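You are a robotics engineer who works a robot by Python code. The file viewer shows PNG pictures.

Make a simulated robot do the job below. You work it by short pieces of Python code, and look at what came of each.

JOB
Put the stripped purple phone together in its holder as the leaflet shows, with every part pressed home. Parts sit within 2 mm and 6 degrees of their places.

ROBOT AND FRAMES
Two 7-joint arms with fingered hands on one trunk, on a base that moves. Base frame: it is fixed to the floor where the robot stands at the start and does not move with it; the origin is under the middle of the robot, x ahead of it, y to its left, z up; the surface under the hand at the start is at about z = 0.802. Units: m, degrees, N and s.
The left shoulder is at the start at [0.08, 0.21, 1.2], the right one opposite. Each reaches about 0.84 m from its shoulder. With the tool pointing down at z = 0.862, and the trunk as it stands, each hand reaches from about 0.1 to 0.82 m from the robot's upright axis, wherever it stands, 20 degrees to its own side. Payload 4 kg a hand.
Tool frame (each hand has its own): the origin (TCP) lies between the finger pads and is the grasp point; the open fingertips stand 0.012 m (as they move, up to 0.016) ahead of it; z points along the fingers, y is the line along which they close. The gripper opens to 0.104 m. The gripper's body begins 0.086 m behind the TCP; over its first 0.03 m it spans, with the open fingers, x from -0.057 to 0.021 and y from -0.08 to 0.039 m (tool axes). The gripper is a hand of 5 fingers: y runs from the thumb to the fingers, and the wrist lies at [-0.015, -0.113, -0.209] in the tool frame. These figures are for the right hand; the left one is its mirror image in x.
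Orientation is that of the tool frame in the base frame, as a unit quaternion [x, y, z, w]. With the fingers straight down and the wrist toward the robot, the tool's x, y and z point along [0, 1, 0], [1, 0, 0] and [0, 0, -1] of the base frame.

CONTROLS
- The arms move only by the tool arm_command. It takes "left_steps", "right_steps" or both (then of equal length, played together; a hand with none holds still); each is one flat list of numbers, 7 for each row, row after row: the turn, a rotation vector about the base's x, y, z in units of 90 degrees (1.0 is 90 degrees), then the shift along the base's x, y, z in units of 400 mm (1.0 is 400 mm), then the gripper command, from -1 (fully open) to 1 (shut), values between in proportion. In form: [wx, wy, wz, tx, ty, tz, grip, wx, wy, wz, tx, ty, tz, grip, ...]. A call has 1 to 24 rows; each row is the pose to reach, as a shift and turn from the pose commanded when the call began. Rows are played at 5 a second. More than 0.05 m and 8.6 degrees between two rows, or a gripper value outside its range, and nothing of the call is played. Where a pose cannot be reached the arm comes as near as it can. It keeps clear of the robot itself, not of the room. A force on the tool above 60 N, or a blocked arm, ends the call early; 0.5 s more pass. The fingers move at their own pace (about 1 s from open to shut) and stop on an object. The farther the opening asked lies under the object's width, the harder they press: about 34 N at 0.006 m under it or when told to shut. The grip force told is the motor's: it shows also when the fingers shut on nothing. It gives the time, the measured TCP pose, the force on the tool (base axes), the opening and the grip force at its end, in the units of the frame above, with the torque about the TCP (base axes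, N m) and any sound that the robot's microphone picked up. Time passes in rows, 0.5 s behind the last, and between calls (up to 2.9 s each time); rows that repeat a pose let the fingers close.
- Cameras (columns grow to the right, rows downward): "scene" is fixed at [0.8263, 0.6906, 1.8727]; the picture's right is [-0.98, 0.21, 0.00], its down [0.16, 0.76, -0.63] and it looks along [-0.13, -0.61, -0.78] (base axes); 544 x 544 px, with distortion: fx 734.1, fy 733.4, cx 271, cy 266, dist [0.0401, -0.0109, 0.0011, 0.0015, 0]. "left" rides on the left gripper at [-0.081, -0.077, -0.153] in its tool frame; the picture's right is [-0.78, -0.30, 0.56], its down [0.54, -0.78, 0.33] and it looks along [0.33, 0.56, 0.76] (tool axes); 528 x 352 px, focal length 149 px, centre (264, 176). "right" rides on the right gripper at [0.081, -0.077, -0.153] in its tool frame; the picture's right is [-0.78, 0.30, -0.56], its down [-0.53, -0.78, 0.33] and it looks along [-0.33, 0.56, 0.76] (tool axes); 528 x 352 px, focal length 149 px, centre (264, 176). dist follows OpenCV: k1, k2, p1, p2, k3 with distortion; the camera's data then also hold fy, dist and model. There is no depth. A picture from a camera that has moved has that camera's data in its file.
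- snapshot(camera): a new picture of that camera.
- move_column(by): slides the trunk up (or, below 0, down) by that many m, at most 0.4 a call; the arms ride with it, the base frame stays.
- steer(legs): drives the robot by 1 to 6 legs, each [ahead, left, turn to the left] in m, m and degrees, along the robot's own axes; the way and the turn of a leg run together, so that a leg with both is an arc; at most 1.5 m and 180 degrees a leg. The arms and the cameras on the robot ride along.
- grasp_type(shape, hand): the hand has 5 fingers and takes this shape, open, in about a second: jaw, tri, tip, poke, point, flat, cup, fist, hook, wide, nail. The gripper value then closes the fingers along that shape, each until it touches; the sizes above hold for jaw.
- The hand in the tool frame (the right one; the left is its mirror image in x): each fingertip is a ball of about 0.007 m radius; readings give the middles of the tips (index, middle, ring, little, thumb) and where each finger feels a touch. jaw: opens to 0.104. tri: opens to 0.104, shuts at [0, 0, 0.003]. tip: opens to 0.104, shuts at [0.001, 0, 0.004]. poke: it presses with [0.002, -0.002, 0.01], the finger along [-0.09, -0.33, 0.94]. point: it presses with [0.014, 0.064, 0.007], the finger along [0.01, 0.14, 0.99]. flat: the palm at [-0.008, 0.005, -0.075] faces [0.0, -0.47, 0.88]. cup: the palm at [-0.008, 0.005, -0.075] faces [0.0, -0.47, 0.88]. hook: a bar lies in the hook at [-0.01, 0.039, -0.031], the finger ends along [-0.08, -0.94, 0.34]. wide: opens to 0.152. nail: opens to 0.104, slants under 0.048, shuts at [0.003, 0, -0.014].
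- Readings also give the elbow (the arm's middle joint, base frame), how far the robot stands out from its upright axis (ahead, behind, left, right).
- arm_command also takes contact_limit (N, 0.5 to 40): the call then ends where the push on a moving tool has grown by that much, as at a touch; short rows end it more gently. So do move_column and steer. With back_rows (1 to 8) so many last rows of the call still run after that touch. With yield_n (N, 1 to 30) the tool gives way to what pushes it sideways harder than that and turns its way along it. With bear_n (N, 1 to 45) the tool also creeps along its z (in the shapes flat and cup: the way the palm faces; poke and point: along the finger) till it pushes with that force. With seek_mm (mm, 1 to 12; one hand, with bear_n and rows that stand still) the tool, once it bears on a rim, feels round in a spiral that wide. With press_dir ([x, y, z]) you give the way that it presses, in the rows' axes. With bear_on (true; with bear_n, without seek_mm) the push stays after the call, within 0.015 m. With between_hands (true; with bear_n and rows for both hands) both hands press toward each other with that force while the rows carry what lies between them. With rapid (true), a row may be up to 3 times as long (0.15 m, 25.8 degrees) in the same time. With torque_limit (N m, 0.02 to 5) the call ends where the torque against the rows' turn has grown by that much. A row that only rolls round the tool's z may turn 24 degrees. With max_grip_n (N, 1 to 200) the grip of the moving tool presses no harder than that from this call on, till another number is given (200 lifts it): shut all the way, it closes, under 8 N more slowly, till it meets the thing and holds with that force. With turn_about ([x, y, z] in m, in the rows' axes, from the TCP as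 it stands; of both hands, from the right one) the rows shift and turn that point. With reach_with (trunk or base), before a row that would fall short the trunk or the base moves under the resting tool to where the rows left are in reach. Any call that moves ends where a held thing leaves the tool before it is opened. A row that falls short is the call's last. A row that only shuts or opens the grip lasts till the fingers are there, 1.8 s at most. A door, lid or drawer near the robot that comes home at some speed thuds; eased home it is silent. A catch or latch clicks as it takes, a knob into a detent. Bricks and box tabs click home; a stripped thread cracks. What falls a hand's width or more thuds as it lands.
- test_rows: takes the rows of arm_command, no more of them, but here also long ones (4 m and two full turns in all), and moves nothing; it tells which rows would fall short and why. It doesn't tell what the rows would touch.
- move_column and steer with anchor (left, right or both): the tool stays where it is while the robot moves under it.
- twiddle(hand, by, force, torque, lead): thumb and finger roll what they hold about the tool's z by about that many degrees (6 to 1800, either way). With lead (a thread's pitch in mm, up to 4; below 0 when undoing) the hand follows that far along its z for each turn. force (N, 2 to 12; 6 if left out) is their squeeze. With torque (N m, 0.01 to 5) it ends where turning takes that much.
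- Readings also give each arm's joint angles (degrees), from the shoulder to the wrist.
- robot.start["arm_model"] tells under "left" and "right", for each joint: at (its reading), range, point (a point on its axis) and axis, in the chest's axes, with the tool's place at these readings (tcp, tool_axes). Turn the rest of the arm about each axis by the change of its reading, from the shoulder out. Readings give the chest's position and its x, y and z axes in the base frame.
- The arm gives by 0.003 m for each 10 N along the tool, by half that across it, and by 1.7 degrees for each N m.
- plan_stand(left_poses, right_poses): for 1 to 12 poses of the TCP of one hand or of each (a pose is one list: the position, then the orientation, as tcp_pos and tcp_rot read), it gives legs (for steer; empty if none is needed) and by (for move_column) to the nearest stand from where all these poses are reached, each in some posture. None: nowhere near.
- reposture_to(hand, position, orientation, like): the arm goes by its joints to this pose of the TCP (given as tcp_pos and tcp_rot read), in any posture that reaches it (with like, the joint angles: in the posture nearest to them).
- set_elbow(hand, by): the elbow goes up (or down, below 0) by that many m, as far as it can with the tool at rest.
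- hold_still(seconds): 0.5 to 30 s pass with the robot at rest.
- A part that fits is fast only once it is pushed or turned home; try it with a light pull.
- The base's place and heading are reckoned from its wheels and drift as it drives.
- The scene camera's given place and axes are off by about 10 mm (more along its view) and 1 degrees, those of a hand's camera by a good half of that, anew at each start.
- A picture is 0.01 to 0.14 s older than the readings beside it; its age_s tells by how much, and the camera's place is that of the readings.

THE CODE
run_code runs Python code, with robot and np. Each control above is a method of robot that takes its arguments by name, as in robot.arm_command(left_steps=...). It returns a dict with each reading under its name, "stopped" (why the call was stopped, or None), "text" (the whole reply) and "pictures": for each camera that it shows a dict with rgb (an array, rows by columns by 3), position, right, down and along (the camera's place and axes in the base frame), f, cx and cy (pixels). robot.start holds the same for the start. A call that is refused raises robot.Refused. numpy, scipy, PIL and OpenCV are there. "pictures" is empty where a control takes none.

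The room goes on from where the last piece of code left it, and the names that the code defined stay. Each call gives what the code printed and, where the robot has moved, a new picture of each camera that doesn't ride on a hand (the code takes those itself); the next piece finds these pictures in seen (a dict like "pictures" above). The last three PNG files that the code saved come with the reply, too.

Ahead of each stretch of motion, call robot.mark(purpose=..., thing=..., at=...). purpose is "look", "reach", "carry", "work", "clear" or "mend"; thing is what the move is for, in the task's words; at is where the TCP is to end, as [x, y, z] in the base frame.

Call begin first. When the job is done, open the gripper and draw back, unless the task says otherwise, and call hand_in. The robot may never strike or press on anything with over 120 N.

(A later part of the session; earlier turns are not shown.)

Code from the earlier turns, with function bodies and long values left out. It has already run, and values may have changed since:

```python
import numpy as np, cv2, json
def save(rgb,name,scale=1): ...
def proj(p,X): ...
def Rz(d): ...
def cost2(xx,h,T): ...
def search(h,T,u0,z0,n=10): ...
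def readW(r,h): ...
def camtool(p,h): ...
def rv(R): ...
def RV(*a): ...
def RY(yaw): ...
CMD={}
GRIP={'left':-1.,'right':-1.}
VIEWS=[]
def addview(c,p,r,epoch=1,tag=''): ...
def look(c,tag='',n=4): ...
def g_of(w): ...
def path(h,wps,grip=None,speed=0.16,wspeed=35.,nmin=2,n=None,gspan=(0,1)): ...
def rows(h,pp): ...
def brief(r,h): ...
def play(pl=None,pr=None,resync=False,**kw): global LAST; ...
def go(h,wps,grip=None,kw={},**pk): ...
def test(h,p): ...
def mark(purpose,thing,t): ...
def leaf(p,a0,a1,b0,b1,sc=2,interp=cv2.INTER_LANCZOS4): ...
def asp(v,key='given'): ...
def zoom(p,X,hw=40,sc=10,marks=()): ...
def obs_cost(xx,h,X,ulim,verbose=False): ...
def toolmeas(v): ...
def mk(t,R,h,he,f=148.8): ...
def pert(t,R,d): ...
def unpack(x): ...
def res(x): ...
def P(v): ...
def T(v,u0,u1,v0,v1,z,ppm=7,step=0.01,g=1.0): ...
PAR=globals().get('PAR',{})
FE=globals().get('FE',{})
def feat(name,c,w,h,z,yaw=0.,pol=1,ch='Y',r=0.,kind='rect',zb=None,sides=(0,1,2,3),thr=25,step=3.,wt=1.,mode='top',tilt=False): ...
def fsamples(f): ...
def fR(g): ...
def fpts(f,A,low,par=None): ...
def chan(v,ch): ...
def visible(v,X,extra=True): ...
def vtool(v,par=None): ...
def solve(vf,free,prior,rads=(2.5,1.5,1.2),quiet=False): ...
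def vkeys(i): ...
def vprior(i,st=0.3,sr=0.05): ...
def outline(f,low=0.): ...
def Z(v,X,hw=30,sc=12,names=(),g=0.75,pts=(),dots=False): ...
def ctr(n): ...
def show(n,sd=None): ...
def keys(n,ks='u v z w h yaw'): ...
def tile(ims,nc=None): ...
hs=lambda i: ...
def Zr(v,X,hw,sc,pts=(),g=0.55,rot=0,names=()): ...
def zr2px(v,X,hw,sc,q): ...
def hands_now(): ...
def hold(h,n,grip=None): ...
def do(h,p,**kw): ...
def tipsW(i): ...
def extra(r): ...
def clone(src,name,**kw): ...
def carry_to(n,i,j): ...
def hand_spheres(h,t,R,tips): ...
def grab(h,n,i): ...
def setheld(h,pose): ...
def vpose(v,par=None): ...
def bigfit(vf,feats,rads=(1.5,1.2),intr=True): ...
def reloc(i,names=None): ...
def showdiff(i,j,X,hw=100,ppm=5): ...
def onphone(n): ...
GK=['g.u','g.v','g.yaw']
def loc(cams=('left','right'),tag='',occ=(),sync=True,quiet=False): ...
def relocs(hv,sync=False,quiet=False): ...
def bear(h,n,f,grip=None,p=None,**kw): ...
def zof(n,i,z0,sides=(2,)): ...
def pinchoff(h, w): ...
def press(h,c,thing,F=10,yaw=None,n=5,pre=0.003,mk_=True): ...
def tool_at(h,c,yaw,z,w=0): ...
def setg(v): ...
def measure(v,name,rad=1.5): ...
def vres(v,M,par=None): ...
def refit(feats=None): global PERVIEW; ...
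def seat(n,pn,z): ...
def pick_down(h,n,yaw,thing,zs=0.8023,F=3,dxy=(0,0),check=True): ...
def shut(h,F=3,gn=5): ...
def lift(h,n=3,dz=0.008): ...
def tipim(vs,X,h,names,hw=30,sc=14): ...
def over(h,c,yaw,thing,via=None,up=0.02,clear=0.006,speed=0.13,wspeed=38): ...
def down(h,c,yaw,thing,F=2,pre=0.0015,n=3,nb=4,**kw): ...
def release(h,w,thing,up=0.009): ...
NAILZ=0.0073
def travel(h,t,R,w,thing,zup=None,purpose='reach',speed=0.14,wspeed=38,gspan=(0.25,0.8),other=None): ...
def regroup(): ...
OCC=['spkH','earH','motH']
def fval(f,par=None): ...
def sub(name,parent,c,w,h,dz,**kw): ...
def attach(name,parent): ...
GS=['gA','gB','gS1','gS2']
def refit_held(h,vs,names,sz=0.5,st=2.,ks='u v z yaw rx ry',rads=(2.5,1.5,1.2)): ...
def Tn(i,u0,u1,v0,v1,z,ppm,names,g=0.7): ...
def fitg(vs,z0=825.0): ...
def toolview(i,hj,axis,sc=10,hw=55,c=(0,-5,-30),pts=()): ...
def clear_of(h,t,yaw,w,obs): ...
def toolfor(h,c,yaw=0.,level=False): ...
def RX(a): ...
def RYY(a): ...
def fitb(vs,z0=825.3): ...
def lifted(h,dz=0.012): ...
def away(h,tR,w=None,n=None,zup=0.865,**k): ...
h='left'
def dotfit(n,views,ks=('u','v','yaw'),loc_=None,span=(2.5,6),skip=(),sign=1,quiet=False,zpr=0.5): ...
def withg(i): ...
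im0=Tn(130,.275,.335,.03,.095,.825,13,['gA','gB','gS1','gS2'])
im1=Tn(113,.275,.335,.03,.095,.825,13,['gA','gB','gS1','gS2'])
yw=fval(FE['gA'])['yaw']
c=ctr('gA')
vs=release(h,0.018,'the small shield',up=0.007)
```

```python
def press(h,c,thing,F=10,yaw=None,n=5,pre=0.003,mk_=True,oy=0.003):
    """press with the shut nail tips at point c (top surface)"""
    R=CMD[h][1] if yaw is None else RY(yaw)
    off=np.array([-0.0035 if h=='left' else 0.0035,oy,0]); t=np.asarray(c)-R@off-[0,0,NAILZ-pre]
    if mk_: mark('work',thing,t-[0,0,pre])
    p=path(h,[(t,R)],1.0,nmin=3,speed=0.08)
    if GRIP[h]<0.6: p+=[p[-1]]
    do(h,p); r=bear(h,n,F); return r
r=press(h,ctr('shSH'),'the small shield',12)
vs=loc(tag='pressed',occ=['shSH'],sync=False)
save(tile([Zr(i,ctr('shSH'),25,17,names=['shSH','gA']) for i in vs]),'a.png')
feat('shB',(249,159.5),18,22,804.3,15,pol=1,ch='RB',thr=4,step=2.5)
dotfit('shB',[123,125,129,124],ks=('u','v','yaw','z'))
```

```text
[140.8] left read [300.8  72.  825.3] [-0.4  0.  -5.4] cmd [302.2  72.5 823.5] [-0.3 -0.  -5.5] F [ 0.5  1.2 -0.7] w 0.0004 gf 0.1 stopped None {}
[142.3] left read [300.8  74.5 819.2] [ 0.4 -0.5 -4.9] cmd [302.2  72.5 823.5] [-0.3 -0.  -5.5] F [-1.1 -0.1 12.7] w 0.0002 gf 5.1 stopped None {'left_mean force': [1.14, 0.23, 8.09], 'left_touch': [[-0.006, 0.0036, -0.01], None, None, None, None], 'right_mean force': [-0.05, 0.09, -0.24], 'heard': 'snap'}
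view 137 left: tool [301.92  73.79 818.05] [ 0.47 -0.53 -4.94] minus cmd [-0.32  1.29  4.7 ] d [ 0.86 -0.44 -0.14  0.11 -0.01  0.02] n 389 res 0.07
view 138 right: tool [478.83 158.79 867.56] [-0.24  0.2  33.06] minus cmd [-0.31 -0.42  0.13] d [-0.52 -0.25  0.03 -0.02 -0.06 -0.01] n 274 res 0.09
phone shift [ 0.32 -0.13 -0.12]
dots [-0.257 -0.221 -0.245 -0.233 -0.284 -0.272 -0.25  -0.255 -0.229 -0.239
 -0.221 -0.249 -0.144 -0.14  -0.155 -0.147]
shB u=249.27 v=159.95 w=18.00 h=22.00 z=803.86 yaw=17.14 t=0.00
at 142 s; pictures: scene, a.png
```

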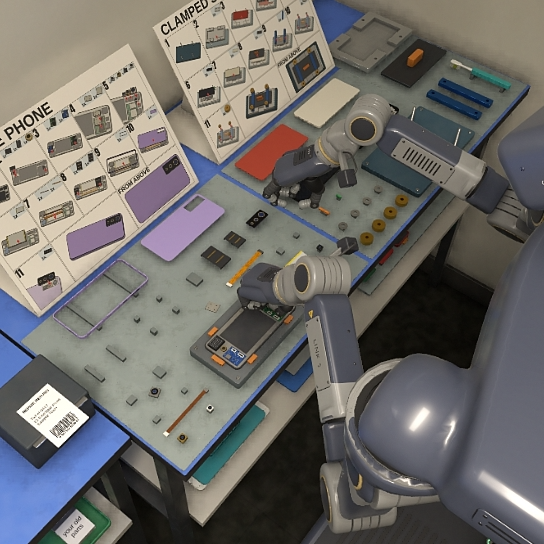

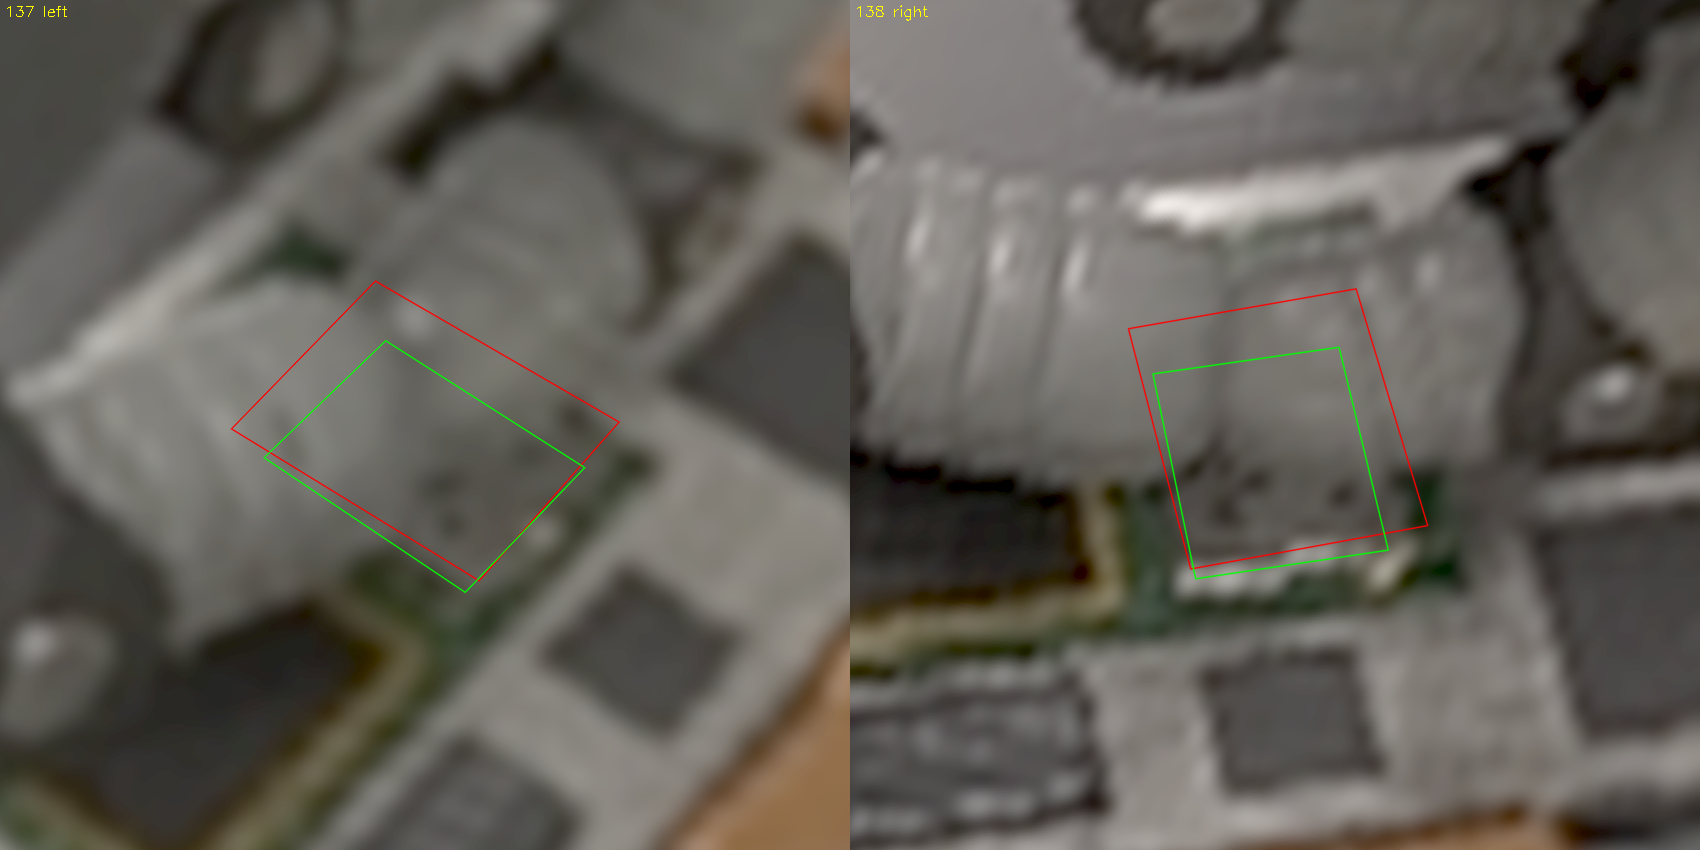

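```python
def seat_on(n,pn,z,yaw=0.):
    g=fval(FE[pn]); f=FE[n]
    for k in ('gu','gv','gyaw','gz'): f['k'].pop(k,None)
    for k,val in dict(u=g['u'],v=g['v'],z=z,yaw=g['yaw']+yaw,rx=0.,ry=0.).items(): PAR[f['k'][k]]=float(val)
    onphone(n)
    if n not in OCC: OCC.append(n)
seat_on('shSH','gA',826.2)
yaw=PAR['shB.yaw']-90
t,R=tool_at(h,ctr('shB'),yaw,0.812)
r=travel(h,t,R,0.028,'the large shield',zup=0.848)
vs=loc(tag='shB_hover')
dotfit('shB',vs[:1]); dotfit('shSH',vs,ks=('u','v','yaw','z'),span=(1,3)); show('gA')
save(tile([Zr(vs[0],ctr('shB'),35,12,names=['shB']),Zr(vs[1],ctr('shSH'),35,12,names=['shSH'])]),'a.png')
```

```text
[145.4] left read [246.6 160.3 809.1] [  0.3  -0.4 -72.7] cmd [249.4 162.3 812. ] [  0.    0.  -72.9] F [-0.5  0.5 -0.7] w 0.027 gf 0.0 stopped None {}
view 139 left: tool [247.85 161.77 807.95] [  0.23  -0.49 -72.91] minus cmd [-1.54 -0.53 -4.05] d [ 0.53  1.5  -0.29 -0.01 -0.07 -0.03] n 472 res 0.09
view 140 right: tool [479.11 159.24 867.4 ] [-0.21  0.23 33.05] minus cmd [-0.03  0.04 -0.02] d [-0.3  -0.31 -0.11  0.01 -0.02 -0.03] n 471 res 0.07
phone shift [ 0.42 -0.2  -0.17]
dots [-0.187 -0.176 -0.143 -0.162]
shB u=249.40 v=159.73 w=18.00 h=22.00 z=803.86 yaw=17.37 t=0.00
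dots [-0.251 -0.229 -0.237 -0.232 -0.266 -0.259 -0.27  -0.282]
shSH u=306.35 v=74.49 w=18.00 h=14.00 z=826.65 yaw=1.32 t=0.00
gA u=306.38 v=74.59 w=15.30 h=11.42 z=824.81 yaw=0.01 t=0.00
at 145 s; pictures: scene, a.png
```

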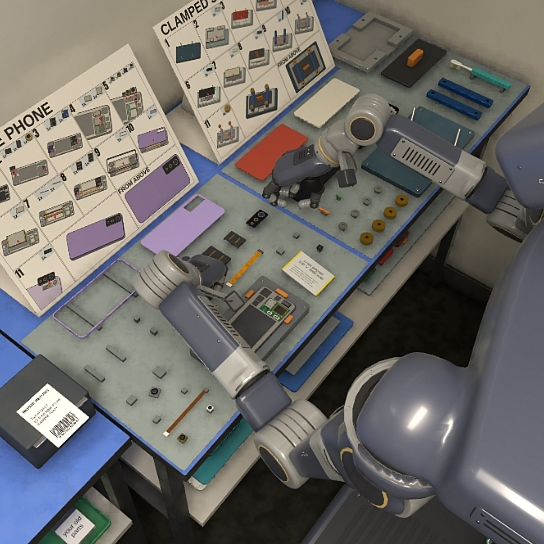

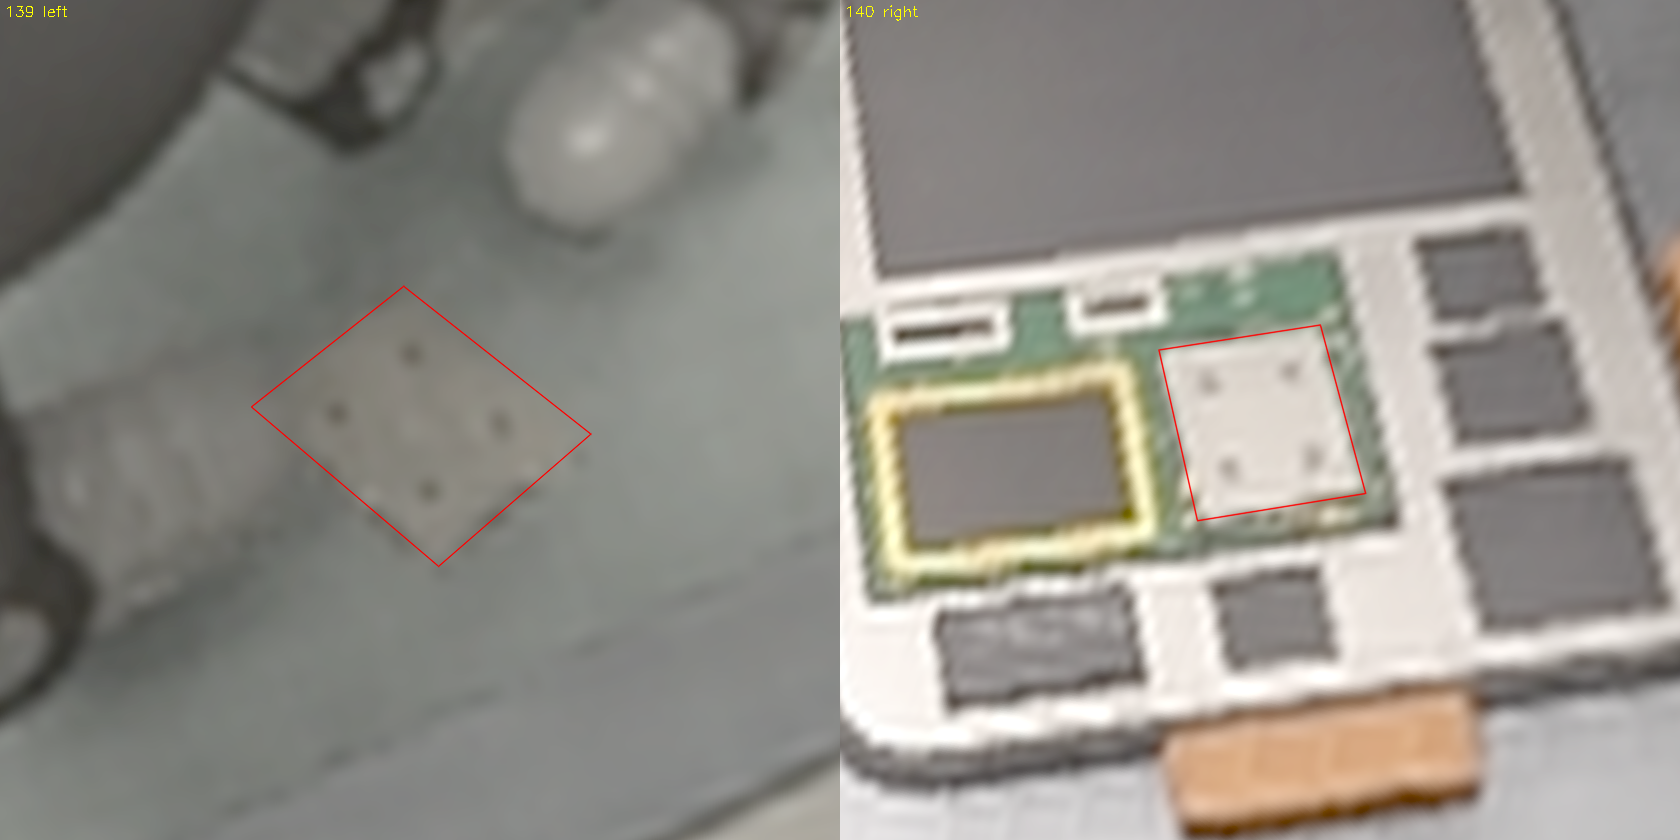

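```python
seat_on('shSH','gA',826.6)
yaw=PAR['shB.yaw']-90
vs=pick_down(h,'shB',yaw,'the large shield')
dotfit('shB',vs[:1])
t1,R1=vtool(VIEWS[vs[0]]); e=(ctr('shB')-t1)@R1*1000; print(e.round(1))
if abs(e[0]+2.2)<2.5 and abs(e[1])<3.5 and t1[2]<0.7958:
    r=shut(h,3)
    vs=loc(tag='shB_shut',sync=False); clone('shB','shBH'); dotfit('shBH',vs[:1],span=(3,6)); grab(h,'shBH',vs[0])
    im0=Zr(vs[0],ctr('shBH'),25,17,names=['shBH'])
    mark('carry','the large shield',toolfor(h,ctr('gB')+[0,0,0.003],0)[0])
    r=lift(h,3)
    setheld(h,readW(r,h)); vs=loc(tag='shB_lift',occ=['shBH']); setheld(h,vtool(VIEWS[vs[0]]))
    dotfit('shBH',vs[:1],span=(2,6)); grab(h,'shBH',vs[0])
    save(tile([im0,Zr(vs[0],ctr('shBH'),25,17,names=['shBH'])]),'a.png')
else: save(Zr(vs[0],ctr('shB'),35,12,names=['shB']),'a.png')
```

```text
[147.3] left read [252.1 161.4 794.1] [ -0.    0.3 -72.3] cmd [249.5 162.1 800. ] [  0.   -0.  -72.6] F [-0.1 -0.7  3.7] w 0.0275 gf 0.0 stopped None {'left_mean force': [-0.3, 0.4, 2.12], 'left_touch': [[-0.006, 0.0159, -0.0064], None, None, None, [-0.0023, -0.0214, -0.007]], 'right_mean force': [0.36, -0.02, -0.21]}
view 141 left: tool [250.07 161.79 794.41] [ -0.12   0.15 -72.34] minus cmd [ 0.57 -0.28  1.66] d [-1.13 -0.24  0.44 -0.03 -0.01  0.01] n 470 res 0.09
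view 142 right: tool [479.16 158.84 867.57] [-0.19  0.22 33.04] minus cmd [ 0.04 -0.4   0.17] d [-0.28 -0.37 -0.    0.02 -0.03 -0.03] n 469 res 0.08
phone shift [ 0.44 -0.18 -0.18]
part in tool frame [-1.8 -1.3 -9.4] tips [-0.0026, 0.0203, -0.014] [-0.0013, -0.0224, -0.0149]
dots [-0.17  -0.184 -0.193 -0.113]
shB u=249.50 v=159.68 w=18.00 h=22.00 z=803.86 yaw=15.91 t=0.00
[-1.8 -1.2 -9.4]
[148.2] left read [250.3 163.3 794.8] [ -0.1   0.  -72.3] cmd [249.5 162.1 792.8] [  0.   -0.  -72.6] F [1.3 1.2 5.2] w 0.0143 gf 1.8 stopped None {'left_mean force': [-0.66, -0.71, 3.22], 'left_touch': [[-0.0026, 0.0096, -0.0072], None, None, None, [0.0022, -0.0108, -0.0067]], 'right_mean force': [-0.07, 0.19, 0.06]}
[-0.0031, 0.0131, -0.0125] [-0.0018, -0.0159, -0.0148]
view 143 left: tool [250.   162.34 795.2 ] [ -0.1    0.11 -72.29] minus cmd [0.5  0.28 2.5 ] d [-0.33 -0.54  0.02  0.07  0.04  0.03] n 470 res 0.09
view 144 right: tool [479.3  159.08 867.51] [-0.19  0.22 33.04] minus cmd [ 0.18 -0.16  0.11] d [-0.31 -0.31 -0.06  0.02 -0.03 -0.03] n 464 res 0.08
phone shift [ 0.42 -0.18 -0.17]
dots [-0.161 -0.017 -0.196 -0.144]
shBH u=249.85 v=160.42 w=18.00 h=22.00 z=803.86 yaw=15.43 t=0.00
in hand [-1.79 -0.75 -8.66] yaw 87.72
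[149.2] left read [249.7 162.4 818.9] [ -0.1   0.3 -72.3] cmd [249.5 162.1 816.7] [  0.   -0.  -72.6] F [ 0.2 -0.3  0.3] w 0.0116 gf 5.9 stopped None {'left_touch': [[0.0012, 0.0079, -0.0069], None, None, None, [0.0007, -0.0101, -0.0069]]}
[-0.0031, 0.0131, -0.0125] [-0.0027, -0.0153, -0.0156]
view 145 left: tool [249.82 161.98 817.73] [ -0.17   0.25 -72.32] minus cmd [ 0.32 -0.09  1.03] d [ 0.18 -0.51 -0.63 -0.   -0.04  0.02] n 473 res 0.09
view 146 right: tool [479.12 159.14 867.48] [-0.19  0.23 33.05] minus cmd [ 0.01 -0.11  0.08] d [-0.33 -0.38 -0.03  0.03 -0.02 -0.03] n 465 res 0.07
phone shift [ 0.43 -0.18 -0.18]
dots [-0.196 -0.017 -0.148 -0.157]
shBH u=250.14 v=158.83 w=18.00 h=22.00 z=826.39 yaw=18.44 t=0.00 rx=0.06 ry=0.14
in hand [-3.08 -0.69 -8.66] yaw 90.76
at 149 s; pictures: scene, a.png
```

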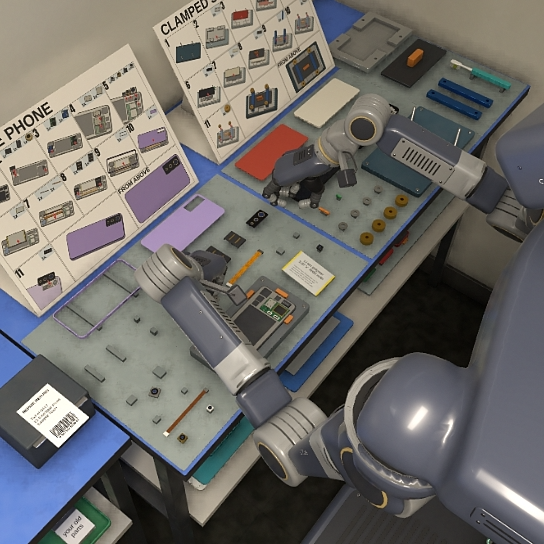

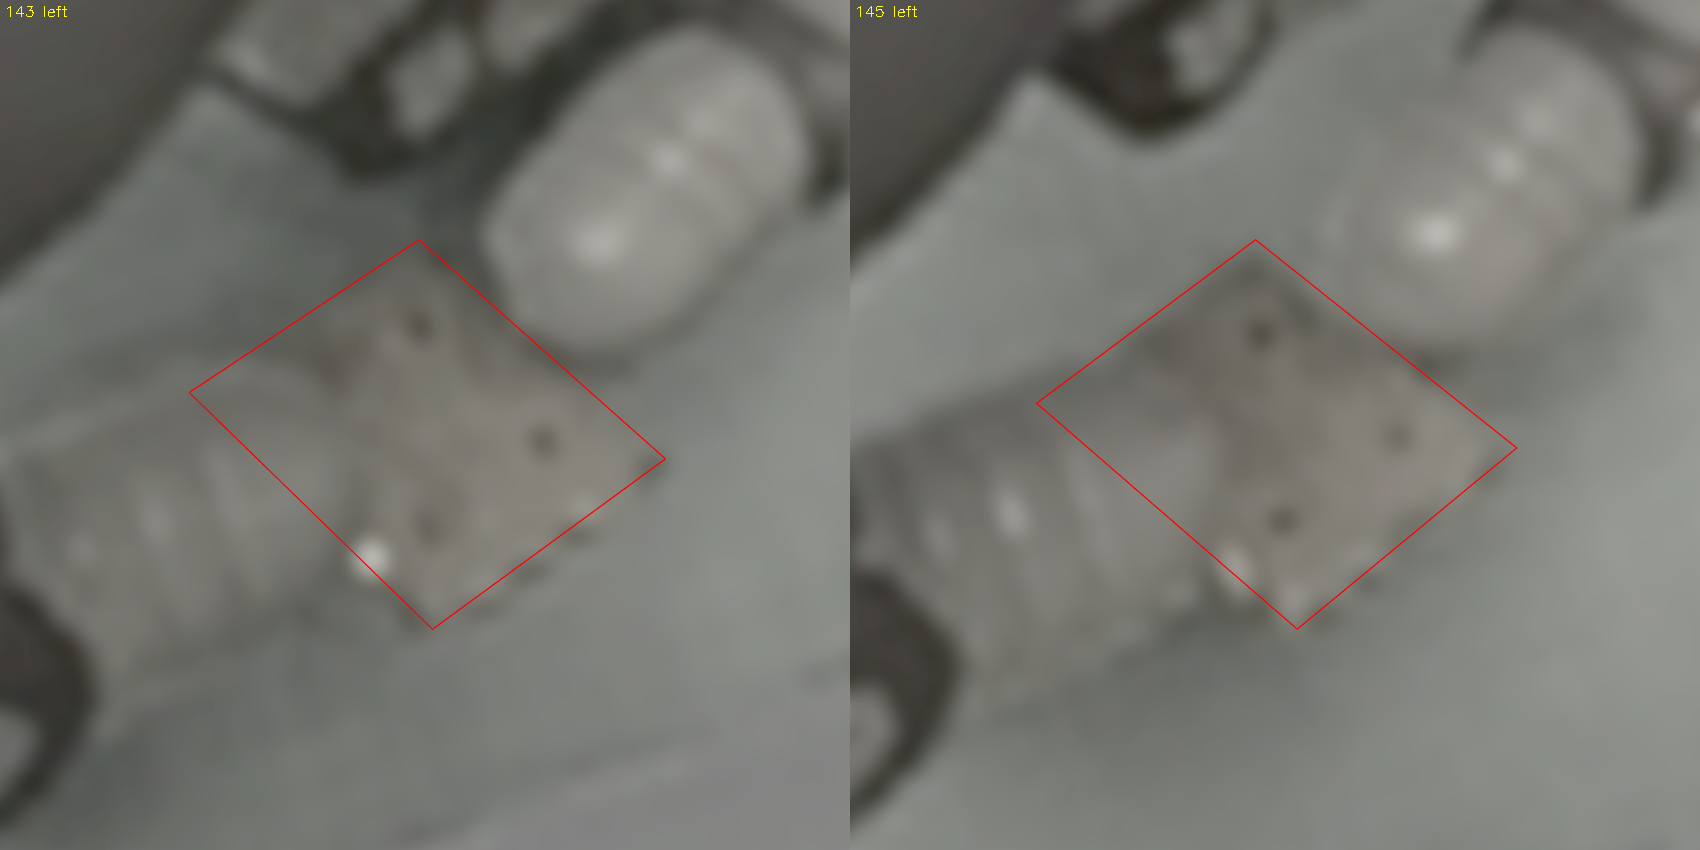

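```python
def shut(h,F=3,gn=5,n=3):
    r=bear(h,n,F,grip=1.0,max_grip_n=gn); print(r[h+'_fingertips'][0],r[h+'_fingertips'][4]); return r
yw=fval(FE['gB'])['yaw']; c=ctr('gB'); c[2]=0.8276
vs=over(h,c,yw,'the large shield')
dotfit('shBH',vs[:1],span=(2,6),skip=[(vs[0],1)]); grab(h,'shBH',vs[0]); show('gB')
save(tile([Zr(i,ctr('shBH'),25,17,names=['shBH','gB']) for i in vs]),'a.png')
```

```text
[150.9] left read [306.1  56.  825.1] [  0.2  -0.1 -90.7] cmd [307.1  56.6 824.9] [ -0.    0.  -90.8] F [-0.   0.6 -0.6] w 0.0116 gf 5.0 stopped None {'left_touch': [[0.0008, 0.0075, -0.0076], None, None, None, [0.0015, -0.0093, -0.007]]}
view 147 left: tool [306.15  56.41 824.05] [  0.26  -0.25 -90.78] minus cmd [-0.93 -0.24 -0.89] d [-0.43 -0.19 -0.58 -0.03 -0.03 -0.02] n 223 res 0.07
view 148 right: tool [479.13 159.16 867.5 ] [-0.23  0.2  33.06] minus cmd [0.01 0.02 0.02] d [-0.4  -0.28 -0.01  0.   -0.05 -0.01] n 251 res 0.08
phone shift [ 0.46 -0.18 -0.21]
shBH u=305.37 v=53.34 w=18.00 h=22.00 z=832.71 yaw=-0.02 t=0.00 rx=-0.04 ry=-0.45
dots [-0.2    0.    -0.131 -0.188]
shBH u=305.15 v=53.56 w=18.00 h=22.00 z=832.71 yaw=-0.21 t=0.00 rx=-0.04 ry=-0.45
in hand [-2.86 -0.91 -8.66] yaw 90.57
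gB u=306.37 v=53.56 w=15.33 h=19.51 z=824.75 yaw=-0.04 t=0.00
at 151 s; pictures: scene, a.png
```

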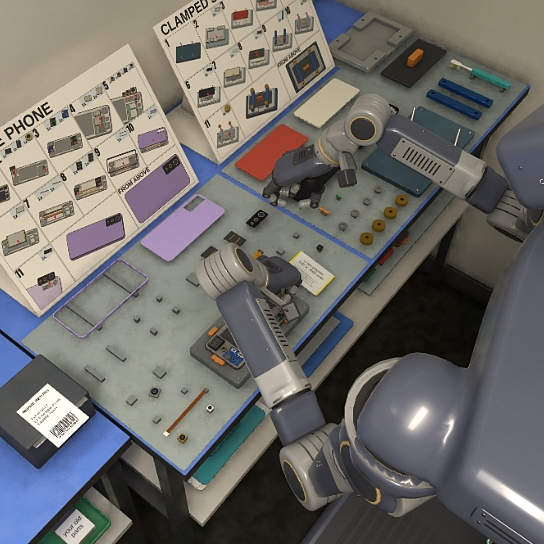

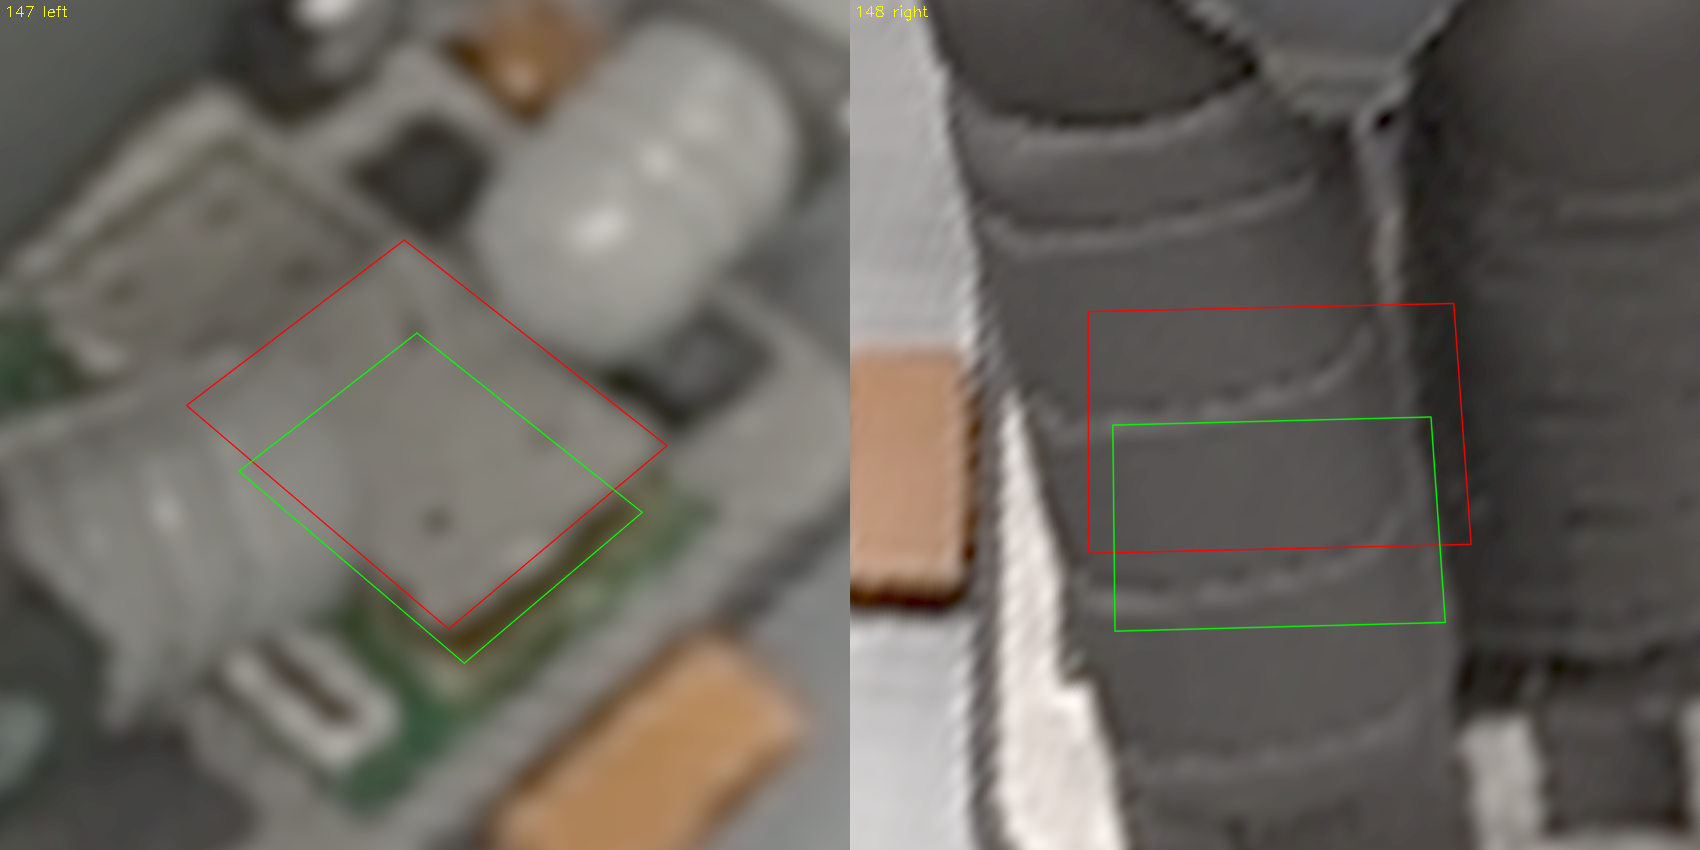

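```python
yw=fval(FE['gB'])['yaw']; c=ctr('gB'); c[2]=0.8276
vs=down(h,c,yw,'the large shield',F=1.5)
dotfit('shBH',vs[:1],span=(2,6),skip=[(vs[0],1)]); grab(h,'shBH',vs[0]); show('gB')
save(tile([Zr(vs[0],ctr('shBH'),25,17,names=['shBH','gB']),Tn(vs[0],.28,.33,.03,.08,.8276,17,['gB','shBH'])]),'a.png')
```

```text
[152.4] left read [307.7  57.3 819.8] [ -0.1   0.2 -90.7] cmd [307.3  56.4 820.4] [  0.   -0.  -90.6] F [-0.7 -0.5  1.6] w 0.0119 gf 5.3 stopped None {'left_mean force': [0.11, -0.15, 2.39], 'left_touch': [[-0.0006, 0.0089, -0.0068], None, None, None, [0.0003, -0.0105, -0.0066]], 'right_mean force': [-0.05, -0.01, -0.14]}
[-0.0031, 0.0131, -0.0125] [-0.0027, -0.0159, -0.0147]
view 149 left: tool [307.19  57.16 819.66] [-7.000e-02  7.000e-02 -9.072e+01] minus cmd [-0.12  0.75  0.16] d [-0.41 -0.36  0.13 -0.03 -0.04 -0.01] n 213 res 0.06
view 150 right: tool [479.15 159.   867.5 ] [-0.19  0.2  33.05] minus cmd [ 0.02 -0.16  0.  ] d [-0.38 -0.31  0.04  0.03 -0.05 -0.02] n 221 res 0.08
phone shift [-0.1   0.34 -0.03]
shBH u=306.26 v=54.31 w=18.00 h=22.00 z=828.32 yaw=-0.14 t=0.00 rx=-0.04 ry=-0.04
to go [ 0.11 -0.75 -0.72]
dots [-0.22   0.    -0.177 -0.191]
shBH u=305.96 v=54.46 w=18.00 h=22.00 z=828.32 yaw=-2.42 t=0.00 rx=-0.04 ry=-0.04
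in hand [-2.71 -1.21 -8.66] yaw 88.29
gB u=305.87 v=54.24 w=15.33 h=19.51 z=824.75 yaw=0.14 t=0.00
at 152 s; pictures: scene, a.png
```

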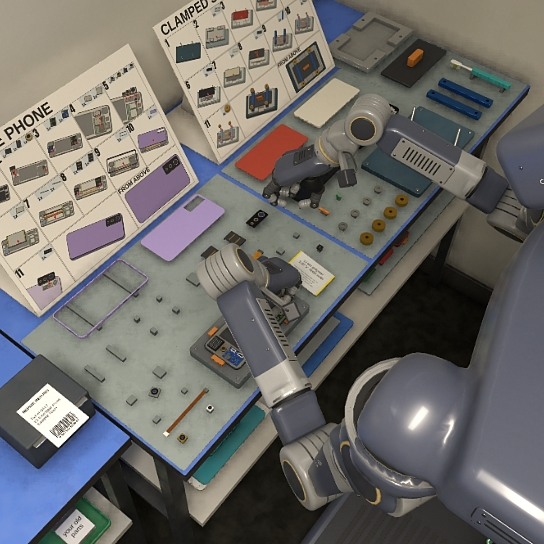

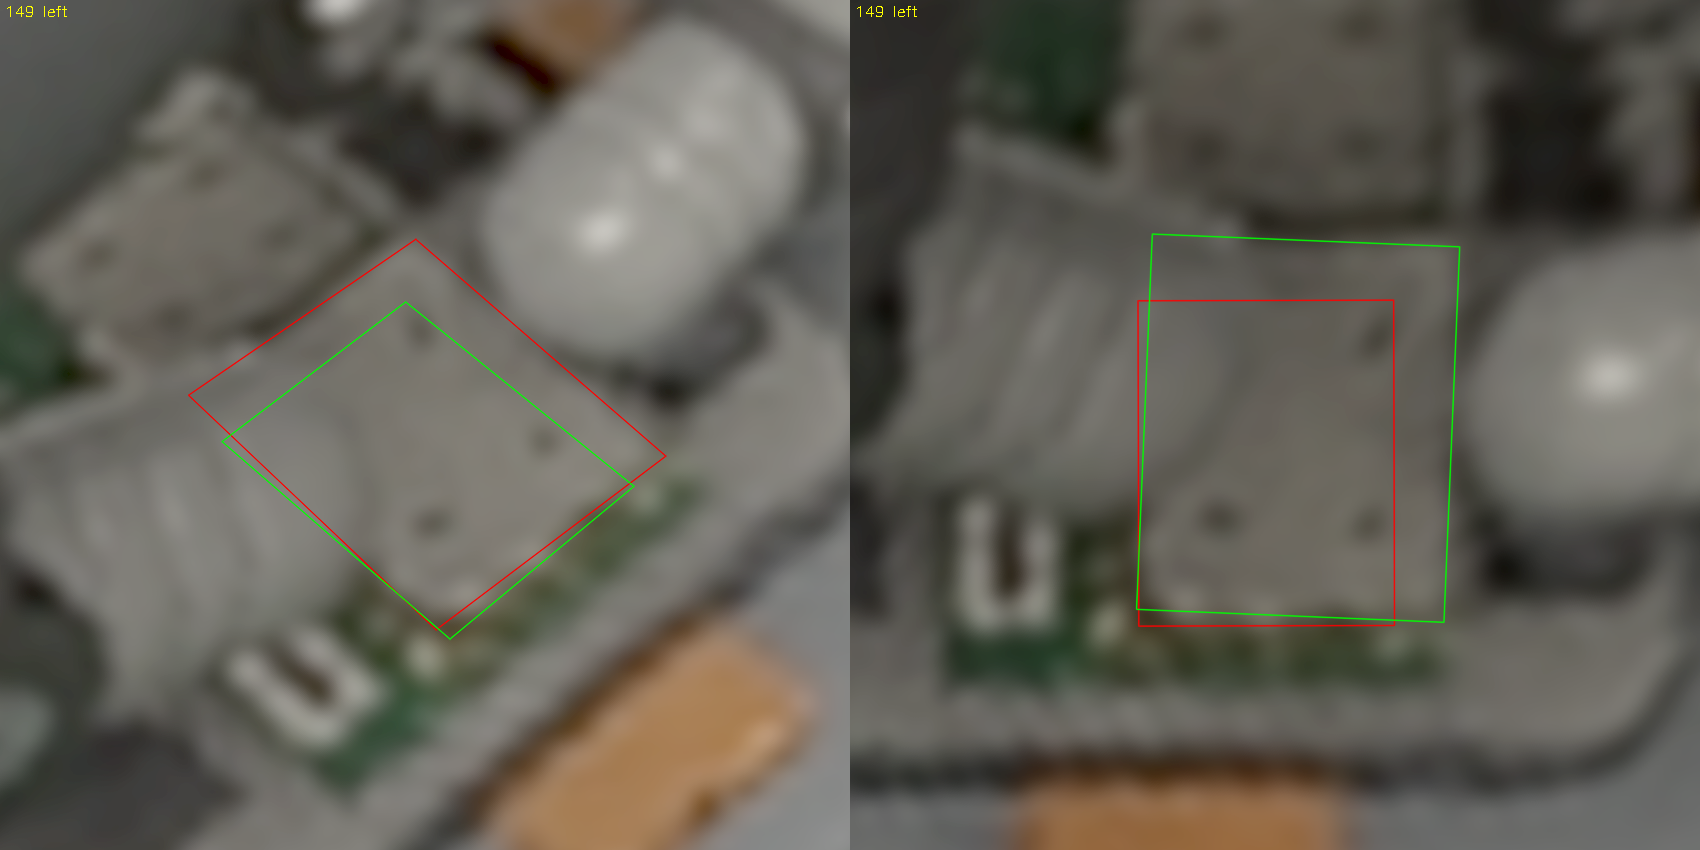

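```python
vs=release(h,0.022,'the large shield',up=0.007)
PAR['shBH.z']=827.7; PAR['shBH.rx']=PAR['shBH.ry']=0.
dotfit('shBH',vs[:1],span=(2,6)); show('gB')
im0=Tn(vs[0],.28,.33,.03,.08,.8276,17,['gB','shBH'])
e=(ctr('shBH')-ctr('gB'))[:2]*1000
if np.abs(e).max()<1.0 and abs(PAR['shBH.yaw'])<4:
    r=press(h,ctr('shBH'),'the large shield',12)
    vs=loc(tag='pressed',occ=['shBH'],sync=False)
save(tile([im0,Tn(vs[0],.28,.33,.03,.08,.8266,17,['gB'])]),'a.png')
```

```text
[154.3] left read [306.7  57.6 827.7] [ -0.2   0.2 -90.7] cmd [307.2  57.2 826.5] [ -0.1   0.1 -90.7] F [-0.2 -0.5  0.4] w 0.0219 gf 0.0 stopped None {}
view 151 left: tool [307.03  57.43 827.32] [ -0.15   0.12 -90.69] minus cmd [-0.16  0.27  0.82] d [-0.2  -0.21 -0.04  0.02 -0.05 -0.01] n 227 res 0.07
view 152 right: tool [479.14 159.14 867.47] [-0.22  0.2  33.06] minus cmd [ 0.01 -0.01 -0.02] d [-0.38 -0.3   0.02  0.   -0.06 -0.02] n 239 res 0.09
phone shift [-0.09  0.36 -0.02]
dots [-0.188 -0.074 -0.168 -0.113]
shBH u=305.95 v=54.29 w=18.00 h=22.00 z=827.70 yaw=-2.39 t=0.00
gB u=305.88 v=54.28 w=15.33 h=19.51 z=824.75 yaw=0.16 t=0.00
[155.6] left read [301.8  58.6 821.9] [ -0.2   0.2 -90.7] cmd [303.   57.8 823.4] [ -0.2   0.1 -90.7] F [-0.3  0.3 -0.4] w 0.0001 gf 0.0 stopped None {}
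[157.1] left read [305.7  59.2 819.5] [  0.3   0.  -90.6] cmd [303.   57.8 823.4] [ -0.2   0.1 -90.7] F [ 2.7 -1.6 12. ] w 0.0001 gf 5.2 stopped None {'left_mean force': [-1.89, -0.63, 8.66], 'left_touch': [[-0.0061, 0.0042, -0.0107], None, None, None, None], 'right_mean force': [0.03, -0.07, -0.1], 'heard': 'snap'}
view 153 left: tool [304.82  58.35 817.99] [ 3.10e-01 -9.00e-02 -9.07e+01] minus cmd [1.83 0.52 3.99] d [-0.95 -0.73 -0.67 -0.02 -0.07  0.  ] n 215 res 0.07
view 154 right: tool [479.34 158.65 867.51] [-0.18  0.21 33.06] minus cmd [ 0.2  -0.49  0.03] d [ 0.04 -0.45 -0.14  0.01 -0.09 -0.04] n 239 res 0.08
phone shift [-0.14  0.4  -0.04]
at 157 s; pictures: scene, a.png
```

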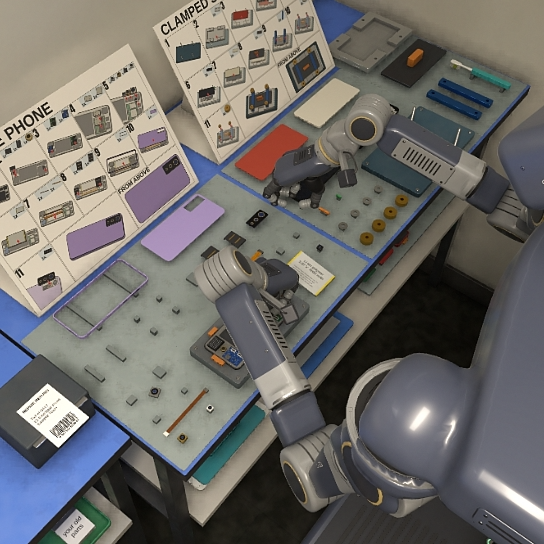

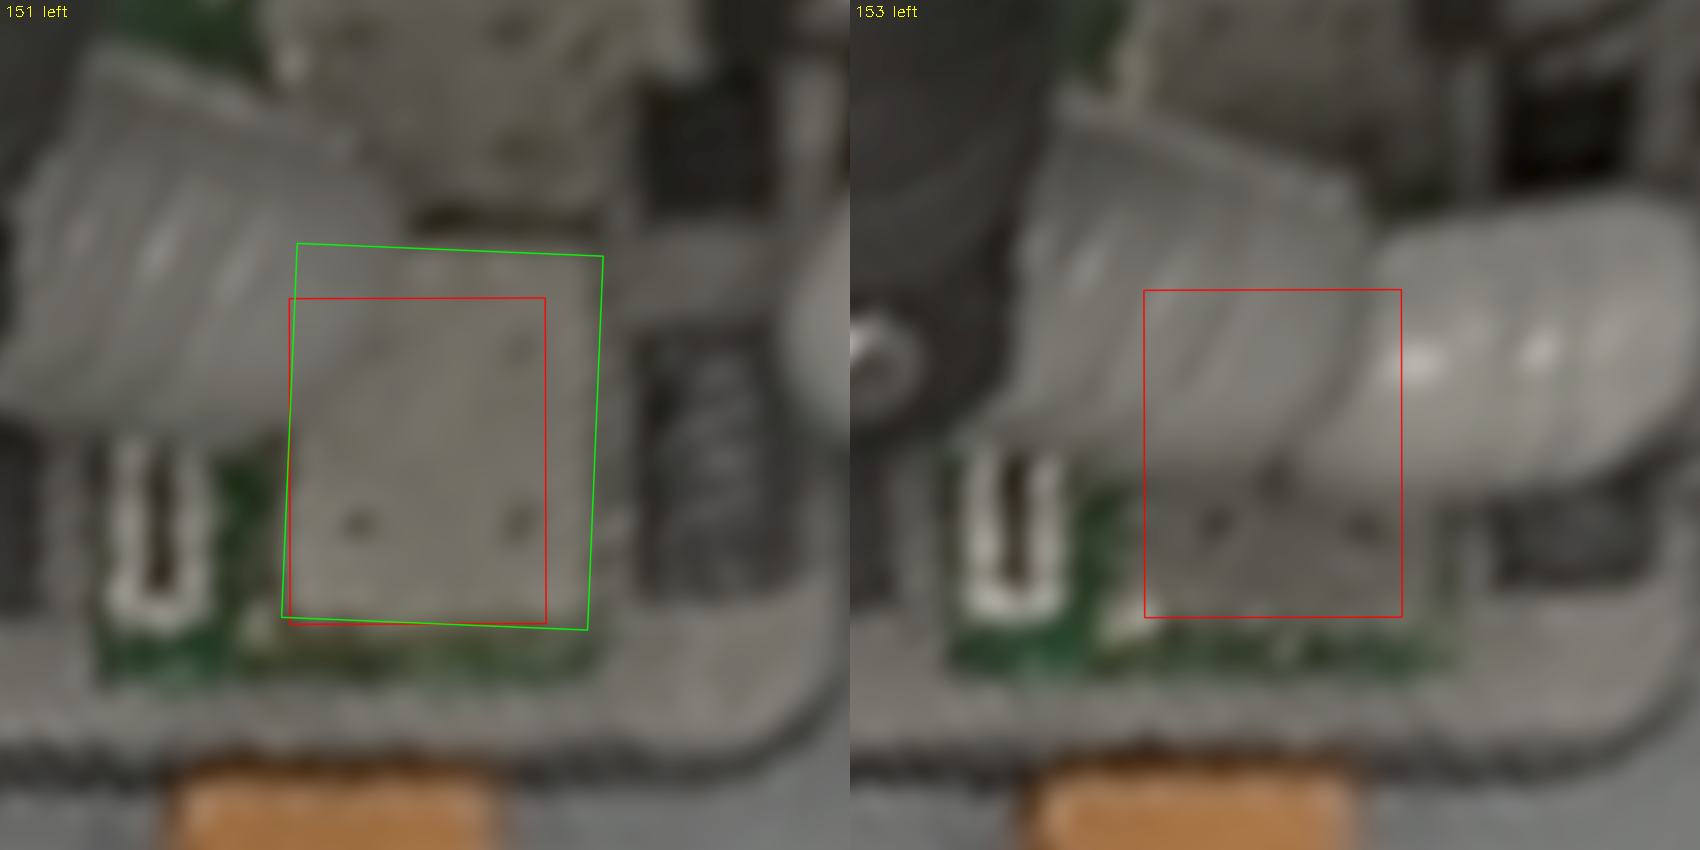

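```python
seat_on('shBH','gB',826.6)
def best(X,n=8,cam=None):
    X=np.asarray(X); sc=[]
    for v in VIEWS:
        if 'pose' not in v or (cam and v['cam']!=cam): continue
        p=v['pose']; q=proj(p,X)[0]; H_,W_=(544,544) if v['cam']=='scene' else (352,528)
        if 0<q[0]<W_ and 0<q[1]<H_ and (X-p['position'])@p['along']>0:
            J=np.stack([proj(p,X+0.001*k)[0]-q for k in np.eye(3)[:2]],1); sc.append((round(float(np.sqrt(abs(np.linalg.det(J)))),2),v['id']))
    return sorted(sc)[::-1][:n]
CX={'big':(.064,.122,.807),'gold':(.032,.033,.814),'white':(.096,.033,.814),'black':(.475,.087,.814)}
for k,X in CX.items(): print(k,best(X,24))
save(tile([Zr(106,np.array(CX[k]),17,18,g=0.7) for k in ('big','gold','white')]+[Zr(68,np.array(CX[k]),17,18,g=0.7) for k in ('big','gold','white')]+[Zr(i,np.array(CX['black']),17,18,g=0.5) for i in (124,5,131)],3),'a.png')
```

```text
big [(1.57, 86), (1.57, 84), (1.41, 82), (1.3, 88), (1.23, 58), (1.23, 54), (1.22, 56), (1.17, 78), (1.15, 52), (1.14, 76), (1.12, 80), (1.09, 60), (0.77, 72), (0.77, 70), (0.76, 68), (0.73, 121), (0.73, 119), (0.73, 117), (0.73, 115), (0.73, 113), (0.73, 111), (0.73, 109), (0.73, 106), (0.72, 74)]
gold [(2.65, 52), (2.25, 60), (1.29, 122), (1.29, 72), (1.28, 118), (1.28, 70), (1.26, 119), (1.26, 117), (1.26, 115), (1.26, 113), (1.26, 111), (1.26, 109), (1.26, 106), (1.25, 121), (1.25, 68), (1.24, 120), (1.23, 116), (1.13, 74), (0.64, 48), (0.64, 46), (0.64, 44), (0.64, 42), (0.64, 34), (0.63, 108)]
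white [(2.01, 86), (2.0, 84), (1.78, 54), (1.75, 82), (1.64, 58), (1.63, 56), (1.63, 52), (1.58, 88), (1.44, 78), (1.4, 60), (1.38, 76), (1.35, 80), (1.24, 121), (1.24, 119), (1.24, 117), (1.24, 115), (1.24, 113), (1.24, 111), (1.24, 109), (1.24, 106), (1.03, 122), (1.02, 118), (1.0, 120), (0.99, 116)]
black [(1.09, 133), (1.06, 135), (1.06, 131), (1.04, 137), (0.91, 64), (0.88, 66), (0.88, 62), (0.86, 20), (0.86, 14), (0.86, 8), (0.85, 154), (0.85, 152), (0.85, 150), (0.85, 148), (0.85, 146), (0.85, 144), (0.85, 142), (0.85, 140), (0.85, 138), (0.85, 136), (0.85, 134), (0.85, 132), (0.85, 130), (0.85, 128)]
at 157 s; pictures: a.png
```

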